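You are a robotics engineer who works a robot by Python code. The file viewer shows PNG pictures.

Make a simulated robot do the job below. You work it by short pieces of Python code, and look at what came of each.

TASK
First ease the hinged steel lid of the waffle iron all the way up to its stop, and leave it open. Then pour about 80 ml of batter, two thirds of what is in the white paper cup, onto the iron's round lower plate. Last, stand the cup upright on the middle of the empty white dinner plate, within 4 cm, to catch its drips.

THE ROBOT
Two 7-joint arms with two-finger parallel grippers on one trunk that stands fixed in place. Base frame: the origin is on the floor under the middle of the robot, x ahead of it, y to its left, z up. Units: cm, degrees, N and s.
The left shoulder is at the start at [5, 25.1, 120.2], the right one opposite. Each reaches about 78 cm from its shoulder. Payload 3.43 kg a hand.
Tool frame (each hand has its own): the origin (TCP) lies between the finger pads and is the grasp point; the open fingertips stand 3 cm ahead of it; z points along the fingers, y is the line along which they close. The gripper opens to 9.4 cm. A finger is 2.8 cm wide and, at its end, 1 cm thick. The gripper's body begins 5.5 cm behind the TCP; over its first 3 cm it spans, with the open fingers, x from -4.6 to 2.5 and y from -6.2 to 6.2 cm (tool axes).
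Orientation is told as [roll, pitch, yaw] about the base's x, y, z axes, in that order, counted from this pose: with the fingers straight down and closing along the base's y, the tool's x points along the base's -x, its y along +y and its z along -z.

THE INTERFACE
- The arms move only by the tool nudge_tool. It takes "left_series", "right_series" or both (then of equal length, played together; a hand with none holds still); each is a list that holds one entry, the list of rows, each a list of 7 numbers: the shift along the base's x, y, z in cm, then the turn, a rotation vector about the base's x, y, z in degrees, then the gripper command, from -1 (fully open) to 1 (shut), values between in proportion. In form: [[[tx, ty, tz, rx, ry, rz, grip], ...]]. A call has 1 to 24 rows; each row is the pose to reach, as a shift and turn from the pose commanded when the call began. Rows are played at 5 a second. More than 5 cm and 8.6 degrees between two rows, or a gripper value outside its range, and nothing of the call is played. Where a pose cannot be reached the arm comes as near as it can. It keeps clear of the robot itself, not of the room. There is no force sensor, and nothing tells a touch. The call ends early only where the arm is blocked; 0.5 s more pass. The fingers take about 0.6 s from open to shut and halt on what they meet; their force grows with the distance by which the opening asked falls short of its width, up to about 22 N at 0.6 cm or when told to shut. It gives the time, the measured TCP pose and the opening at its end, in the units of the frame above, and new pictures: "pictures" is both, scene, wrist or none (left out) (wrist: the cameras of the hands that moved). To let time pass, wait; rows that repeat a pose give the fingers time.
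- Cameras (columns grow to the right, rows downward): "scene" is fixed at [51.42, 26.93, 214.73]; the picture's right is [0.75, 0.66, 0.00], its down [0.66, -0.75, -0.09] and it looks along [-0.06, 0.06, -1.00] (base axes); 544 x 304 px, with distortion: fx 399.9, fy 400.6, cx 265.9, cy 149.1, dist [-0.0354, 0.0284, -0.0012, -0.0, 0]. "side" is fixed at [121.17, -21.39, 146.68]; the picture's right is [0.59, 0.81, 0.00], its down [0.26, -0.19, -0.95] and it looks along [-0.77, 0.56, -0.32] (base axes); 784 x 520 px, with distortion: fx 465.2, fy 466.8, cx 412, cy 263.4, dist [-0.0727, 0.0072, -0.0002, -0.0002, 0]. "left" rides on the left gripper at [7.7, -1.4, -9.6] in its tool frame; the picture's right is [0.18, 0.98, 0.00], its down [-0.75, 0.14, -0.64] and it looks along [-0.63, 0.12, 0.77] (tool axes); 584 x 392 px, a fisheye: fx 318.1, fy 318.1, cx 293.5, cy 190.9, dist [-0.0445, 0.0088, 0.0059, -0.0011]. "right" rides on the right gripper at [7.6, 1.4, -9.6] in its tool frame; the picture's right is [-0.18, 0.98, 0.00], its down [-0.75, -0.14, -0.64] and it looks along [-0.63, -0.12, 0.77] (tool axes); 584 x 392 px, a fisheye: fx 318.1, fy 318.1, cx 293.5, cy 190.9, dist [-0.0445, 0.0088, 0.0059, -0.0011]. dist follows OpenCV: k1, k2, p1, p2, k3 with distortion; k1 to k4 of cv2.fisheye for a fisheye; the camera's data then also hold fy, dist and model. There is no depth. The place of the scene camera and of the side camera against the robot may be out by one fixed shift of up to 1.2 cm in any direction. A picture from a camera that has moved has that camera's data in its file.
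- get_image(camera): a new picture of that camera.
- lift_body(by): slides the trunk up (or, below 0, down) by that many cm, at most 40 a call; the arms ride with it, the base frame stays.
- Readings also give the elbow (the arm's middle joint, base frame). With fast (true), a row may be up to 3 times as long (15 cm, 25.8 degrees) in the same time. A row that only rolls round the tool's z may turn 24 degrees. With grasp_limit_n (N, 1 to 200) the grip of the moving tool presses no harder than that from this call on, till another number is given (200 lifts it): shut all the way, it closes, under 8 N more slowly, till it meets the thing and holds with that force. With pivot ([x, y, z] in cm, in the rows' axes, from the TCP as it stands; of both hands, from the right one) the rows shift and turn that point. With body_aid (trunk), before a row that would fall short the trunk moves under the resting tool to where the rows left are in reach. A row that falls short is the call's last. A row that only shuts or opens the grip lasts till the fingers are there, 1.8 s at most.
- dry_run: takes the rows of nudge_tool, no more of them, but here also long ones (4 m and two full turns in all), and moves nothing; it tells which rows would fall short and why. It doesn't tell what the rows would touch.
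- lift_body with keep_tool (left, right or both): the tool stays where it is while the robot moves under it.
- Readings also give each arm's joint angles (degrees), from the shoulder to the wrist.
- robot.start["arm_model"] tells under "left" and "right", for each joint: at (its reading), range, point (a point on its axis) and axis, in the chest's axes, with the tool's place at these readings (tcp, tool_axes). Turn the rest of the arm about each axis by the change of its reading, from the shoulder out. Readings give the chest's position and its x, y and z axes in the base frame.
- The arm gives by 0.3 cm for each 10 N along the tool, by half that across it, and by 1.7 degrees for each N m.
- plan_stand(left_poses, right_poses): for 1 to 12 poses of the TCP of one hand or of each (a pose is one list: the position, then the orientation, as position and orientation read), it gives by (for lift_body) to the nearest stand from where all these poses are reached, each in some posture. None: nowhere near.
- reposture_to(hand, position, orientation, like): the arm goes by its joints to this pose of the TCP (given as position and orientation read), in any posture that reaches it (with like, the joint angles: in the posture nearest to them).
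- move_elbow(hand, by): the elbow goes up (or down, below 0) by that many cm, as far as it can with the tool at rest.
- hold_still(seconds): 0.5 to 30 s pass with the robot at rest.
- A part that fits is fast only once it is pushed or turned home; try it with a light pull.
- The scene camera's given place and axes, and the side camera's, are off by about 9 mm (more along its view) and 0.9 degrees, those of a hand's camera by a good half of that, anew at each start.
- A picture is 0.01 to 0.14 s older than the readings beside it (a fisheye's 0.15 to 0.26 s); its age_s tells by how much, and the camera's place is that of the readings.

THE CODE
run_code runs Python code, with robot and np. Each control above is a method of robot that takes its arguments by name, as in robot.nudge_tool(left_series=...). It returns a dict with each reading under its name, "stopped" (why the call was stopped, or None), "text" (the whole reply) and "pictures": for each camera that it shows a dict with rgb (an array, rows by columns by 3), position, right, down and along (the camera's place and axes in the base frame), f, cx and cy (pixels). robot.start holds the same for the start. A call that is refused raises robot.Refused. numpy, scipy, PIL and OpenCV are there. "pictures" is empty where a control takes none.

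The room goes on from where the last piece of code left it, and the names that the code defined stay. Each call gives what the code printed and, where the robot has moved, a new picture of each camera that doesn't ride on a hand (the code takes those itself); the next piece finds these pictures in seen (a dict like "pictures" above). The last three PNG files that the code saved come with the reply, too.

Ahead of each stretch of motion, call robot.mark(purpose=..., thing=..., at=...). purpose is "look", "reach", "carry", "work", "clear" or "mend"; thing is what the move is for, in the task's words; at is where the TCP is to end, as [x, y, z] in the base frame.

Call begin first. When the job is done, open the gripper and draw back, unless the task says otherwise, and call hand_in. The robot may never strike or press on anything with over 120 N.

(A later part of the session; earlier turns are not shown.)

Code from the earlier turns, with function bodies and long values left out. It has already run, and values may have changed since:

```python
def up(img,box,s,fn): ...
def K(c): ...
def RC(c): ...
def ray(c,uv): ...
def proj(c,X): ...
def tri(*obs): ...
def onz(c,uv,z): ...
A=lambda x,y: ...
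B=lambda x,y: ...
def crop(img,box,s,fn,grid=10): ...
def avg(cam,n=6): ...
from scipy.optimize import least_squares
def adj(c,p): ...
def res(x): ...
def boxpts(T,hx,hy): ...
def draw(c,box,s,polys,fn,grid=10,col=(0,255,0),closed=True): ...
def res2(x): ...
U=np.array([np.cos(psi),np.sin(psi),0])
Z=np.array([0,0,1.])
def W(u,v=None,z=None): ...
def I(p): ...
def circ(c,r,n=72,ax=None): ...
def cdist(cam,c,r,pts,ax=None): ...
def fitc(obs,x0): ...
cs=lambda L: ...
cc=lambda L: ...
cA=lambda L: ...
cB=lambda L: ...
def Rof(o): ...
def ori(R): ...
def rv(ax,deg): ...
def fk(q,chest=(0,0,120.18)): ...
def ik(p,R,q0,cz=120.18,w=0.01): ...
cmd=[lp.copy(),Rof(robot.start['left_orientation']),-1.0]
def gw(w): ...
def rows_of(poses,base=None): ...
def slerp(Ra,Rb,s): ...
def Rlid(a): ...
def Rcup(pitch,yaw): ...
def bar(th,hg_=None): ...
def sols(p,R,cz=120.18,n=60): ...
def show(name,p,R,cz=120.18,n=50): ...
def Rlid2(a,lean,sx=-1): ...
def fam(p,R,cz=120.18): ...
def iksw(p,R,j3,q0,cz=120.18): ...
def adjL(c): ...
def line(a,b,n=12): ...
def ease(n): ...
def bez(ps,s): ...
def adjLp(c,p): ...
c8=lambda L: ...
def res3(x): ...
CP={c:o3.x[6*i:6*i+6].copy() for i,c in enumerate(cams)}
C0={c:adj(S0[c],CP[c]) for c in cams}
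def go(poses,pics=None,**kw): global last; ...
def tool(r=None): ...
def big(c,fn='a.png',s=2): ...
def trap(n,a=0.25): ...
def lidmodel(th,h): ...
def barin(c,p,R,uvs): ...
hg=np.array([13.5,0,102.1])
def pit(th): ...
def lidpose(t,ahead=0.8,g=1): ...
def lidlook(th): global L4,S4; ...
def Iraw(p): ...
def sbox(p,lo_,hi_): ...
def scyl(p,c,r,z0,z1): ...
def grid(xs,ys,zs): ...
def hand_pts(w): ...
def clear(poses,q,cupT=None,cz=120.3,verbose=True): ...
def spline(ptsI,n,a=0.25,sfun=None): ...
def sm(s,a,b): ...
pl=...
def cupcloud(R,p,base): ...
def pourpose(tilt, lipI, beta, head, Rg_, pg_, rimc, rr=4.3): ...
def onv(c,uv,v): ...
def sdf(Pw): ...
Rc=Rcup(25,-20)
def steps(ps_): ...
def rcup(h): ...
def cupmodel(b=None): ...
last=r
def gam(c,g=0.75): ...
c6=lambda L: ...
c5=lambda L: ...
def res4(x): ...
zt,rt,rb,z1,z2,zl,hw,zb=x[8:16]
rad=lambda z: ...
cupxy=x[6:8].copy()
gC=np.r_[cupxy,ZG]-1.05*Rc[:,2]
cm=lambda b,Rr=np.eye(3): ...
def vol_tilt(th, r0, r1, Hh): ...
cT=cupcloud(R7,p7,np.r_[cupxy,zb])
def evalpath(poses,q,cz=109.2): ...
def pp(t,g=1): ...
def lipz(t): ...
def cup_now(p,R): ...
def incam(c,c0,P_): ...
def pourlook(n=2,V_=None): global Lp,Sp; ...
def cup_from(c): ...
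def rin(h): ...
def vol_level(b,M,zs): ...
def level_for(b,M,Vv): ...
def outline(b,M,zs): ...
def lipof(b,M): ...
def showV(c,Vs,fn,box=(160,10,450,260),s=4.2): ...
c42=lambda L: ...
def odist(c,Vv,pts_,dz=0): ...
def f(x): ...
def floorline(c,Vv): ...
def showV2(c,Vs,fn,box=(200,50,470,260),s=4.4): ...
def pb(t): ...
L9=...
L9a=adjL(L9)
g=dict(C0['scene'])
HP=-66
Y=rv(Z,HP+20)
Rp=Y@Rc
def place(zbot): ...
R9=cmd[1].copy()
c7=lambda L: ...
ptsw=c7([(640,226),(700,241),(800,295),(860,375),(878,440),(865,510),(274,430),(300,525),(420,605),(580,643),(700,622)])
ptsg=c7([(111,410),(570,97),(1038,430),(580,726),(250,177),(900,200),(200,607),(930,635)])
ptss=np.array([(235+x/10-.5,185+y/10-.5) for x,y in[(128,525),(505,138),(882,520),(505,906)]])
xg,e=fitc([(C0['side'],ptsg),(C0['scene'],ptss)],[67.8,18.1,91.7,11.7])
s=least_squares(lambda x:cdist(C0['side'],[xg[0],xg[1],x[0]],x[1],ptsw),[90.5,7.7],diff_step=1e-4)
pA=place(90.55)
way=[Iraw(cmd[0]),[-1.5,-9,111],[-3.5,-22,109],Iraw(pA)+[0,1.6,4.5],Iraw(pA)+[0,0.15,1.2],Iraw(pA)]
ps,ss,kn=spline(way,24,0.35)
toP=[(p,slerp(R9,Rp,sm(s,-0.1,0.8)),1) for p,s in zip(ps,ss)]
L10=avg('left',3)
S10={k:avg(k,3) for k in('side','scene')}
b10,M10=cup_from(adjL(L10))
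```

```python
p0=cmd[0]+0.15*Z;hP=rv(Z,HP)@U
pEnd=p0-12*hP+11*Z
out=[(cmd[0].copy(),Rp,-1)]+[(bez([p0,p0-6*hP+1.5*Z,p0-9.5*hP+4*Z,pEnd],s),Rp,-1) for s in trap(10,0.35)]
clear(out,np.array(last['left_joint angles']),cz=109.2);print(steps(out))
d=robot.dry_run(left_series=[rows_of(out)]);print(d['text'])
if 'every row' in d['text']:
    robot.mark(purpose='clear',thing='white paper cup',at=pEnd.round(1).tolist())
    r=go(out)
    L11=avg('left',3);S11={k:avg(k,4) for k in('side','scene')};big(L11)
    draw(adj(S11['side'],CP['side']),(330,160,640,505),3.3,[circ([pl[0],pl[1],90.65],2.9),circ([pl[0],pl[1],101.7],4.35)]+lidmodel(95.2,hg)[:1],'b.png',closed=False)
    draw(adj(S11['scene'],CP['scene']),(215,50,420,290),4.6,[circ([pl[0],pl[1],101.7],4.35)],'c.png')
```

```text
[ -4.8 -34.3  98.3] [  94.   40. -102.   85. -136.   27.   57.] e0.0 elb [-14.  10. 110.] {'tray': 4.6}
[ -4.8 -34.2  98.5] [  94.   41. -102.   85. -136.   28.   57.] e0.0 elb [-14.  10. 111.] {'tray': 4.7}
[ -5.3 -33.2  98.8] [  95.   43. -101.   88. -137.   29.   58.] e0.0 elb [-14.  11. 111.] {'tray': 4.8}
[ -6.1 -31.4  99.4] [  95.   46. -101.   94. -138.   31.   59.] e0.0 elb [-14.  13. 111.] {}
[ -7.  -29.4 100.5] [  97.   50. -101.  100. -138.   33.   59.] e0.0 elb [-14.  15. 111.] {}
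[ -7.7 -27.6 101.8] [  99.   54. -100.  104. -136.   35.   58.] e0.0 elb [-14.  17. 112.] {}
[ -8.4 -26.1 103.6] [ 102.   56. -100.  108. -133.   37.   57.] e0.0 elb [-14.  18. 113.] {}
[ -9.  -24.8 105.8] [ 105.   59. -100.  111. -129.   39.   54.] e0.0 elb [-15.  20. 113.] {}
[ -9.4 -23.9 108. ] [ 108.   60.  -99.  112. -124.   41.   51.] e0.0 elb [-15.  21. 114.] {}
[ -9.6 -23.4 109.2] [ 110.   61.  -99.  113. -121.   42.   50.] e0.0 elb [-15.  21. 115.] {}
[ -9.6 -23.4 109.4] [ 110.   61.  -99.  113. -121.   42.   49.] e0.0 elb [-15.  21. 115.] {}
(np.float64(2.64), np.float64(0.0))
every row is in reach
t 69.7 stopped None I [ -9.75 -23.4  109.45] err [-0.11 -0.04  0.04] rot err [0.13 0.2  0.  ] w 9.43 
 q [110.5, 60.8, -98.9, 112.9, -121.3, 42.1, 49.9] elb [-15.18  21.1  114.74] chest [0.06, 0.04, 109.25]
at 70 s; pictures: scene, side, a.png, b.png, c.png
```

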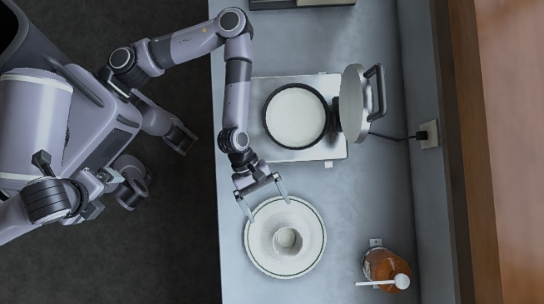

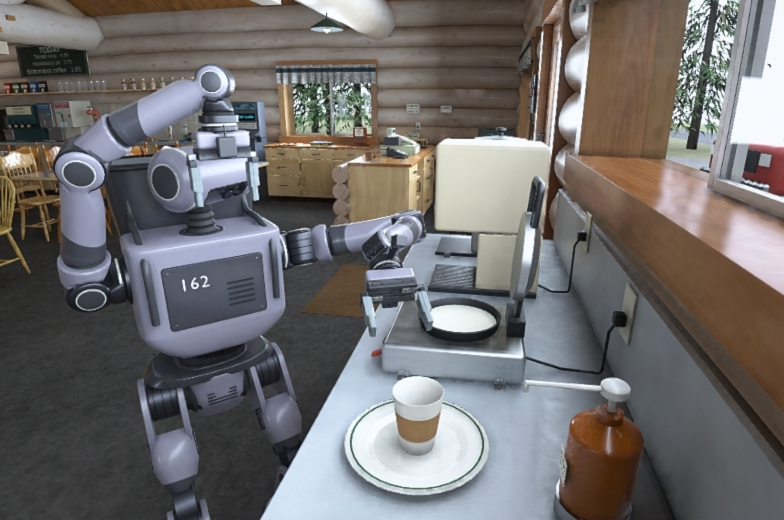

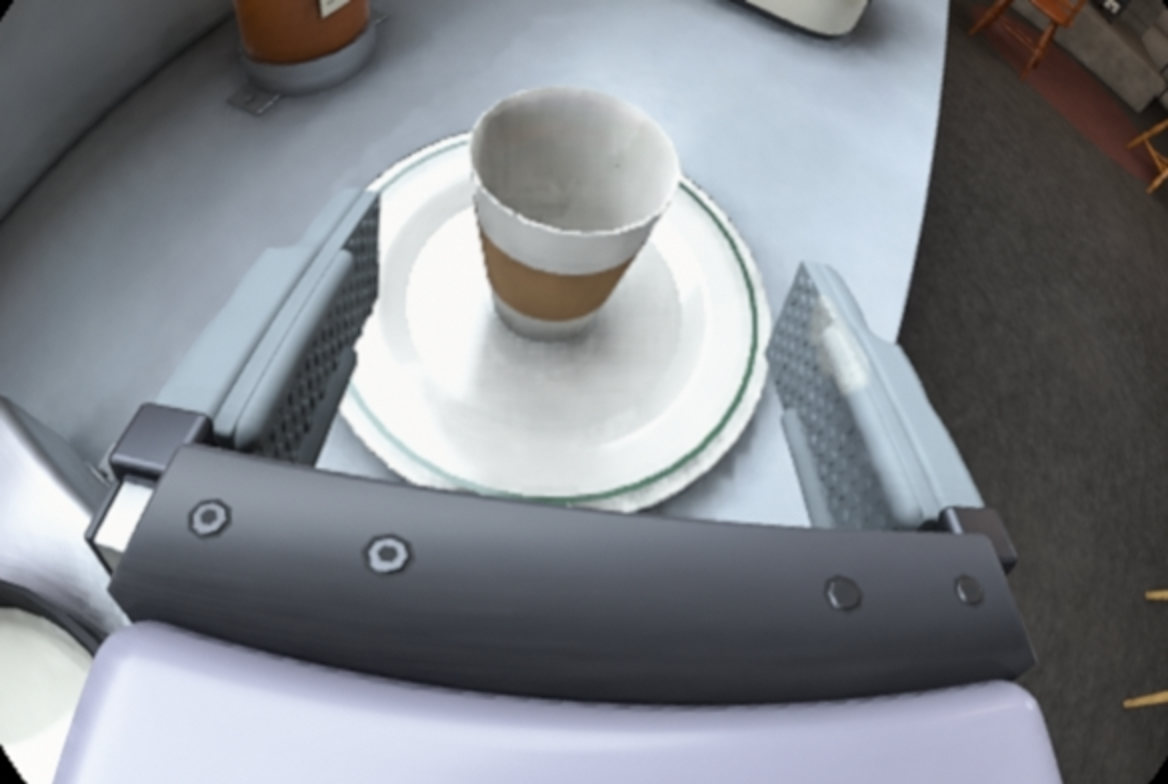

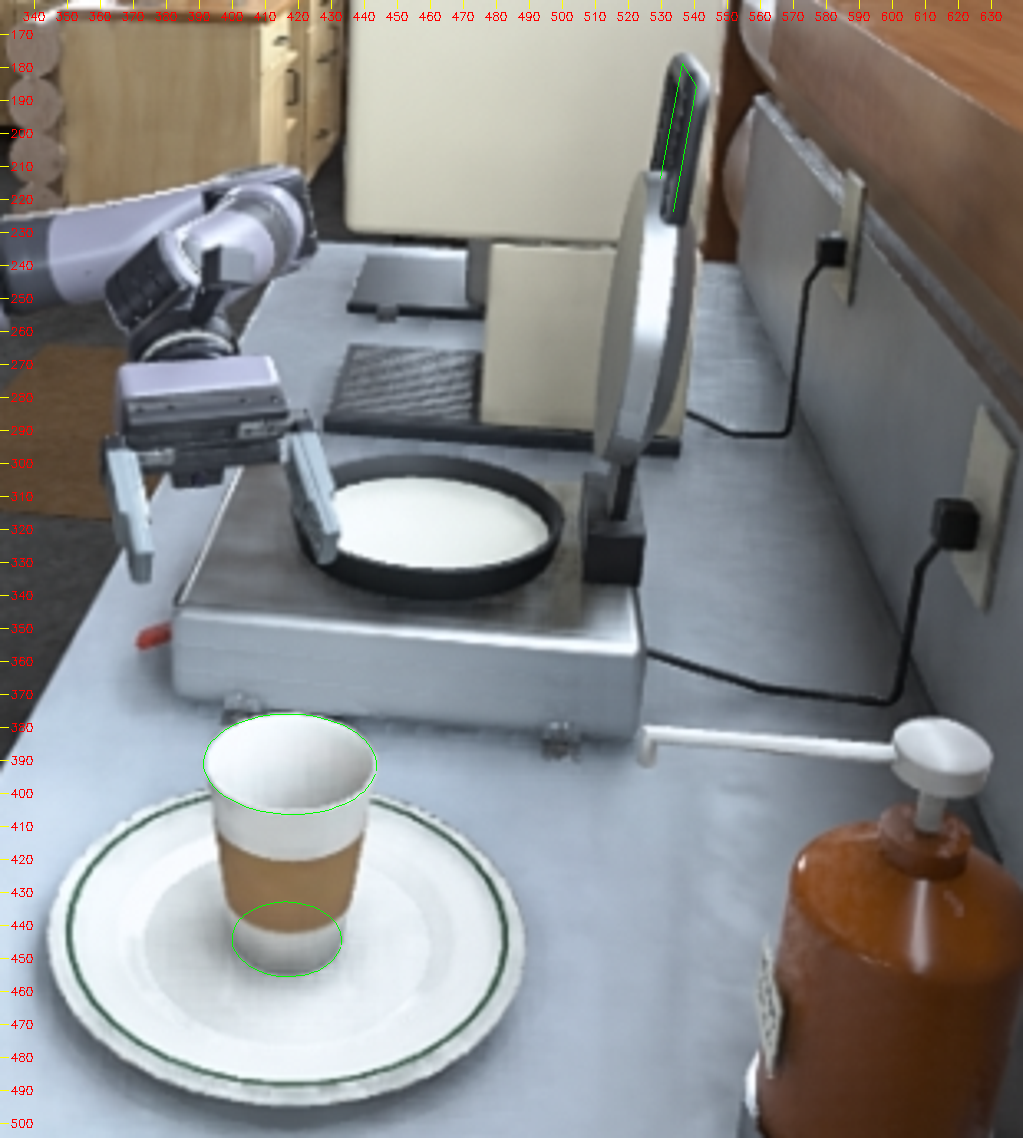

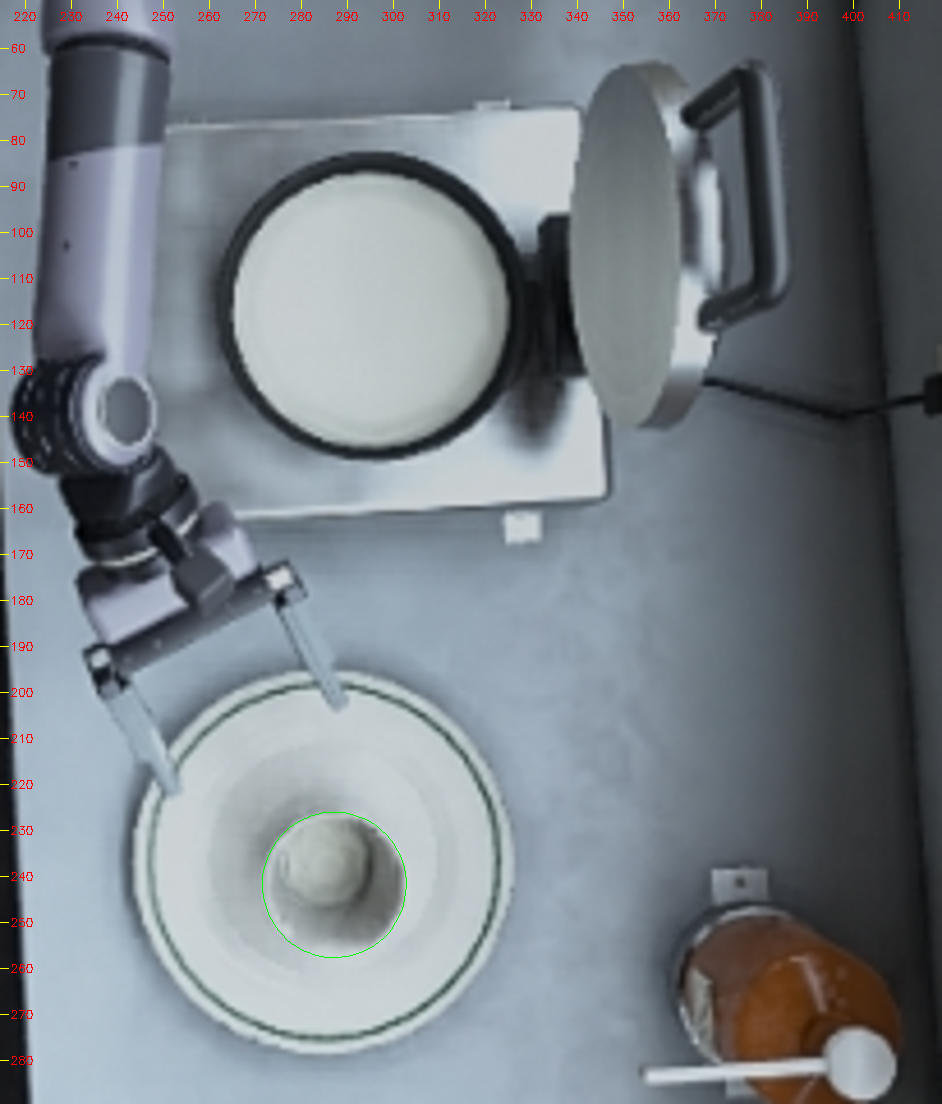

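Request:
hand_in()

```text
Handed in.
```

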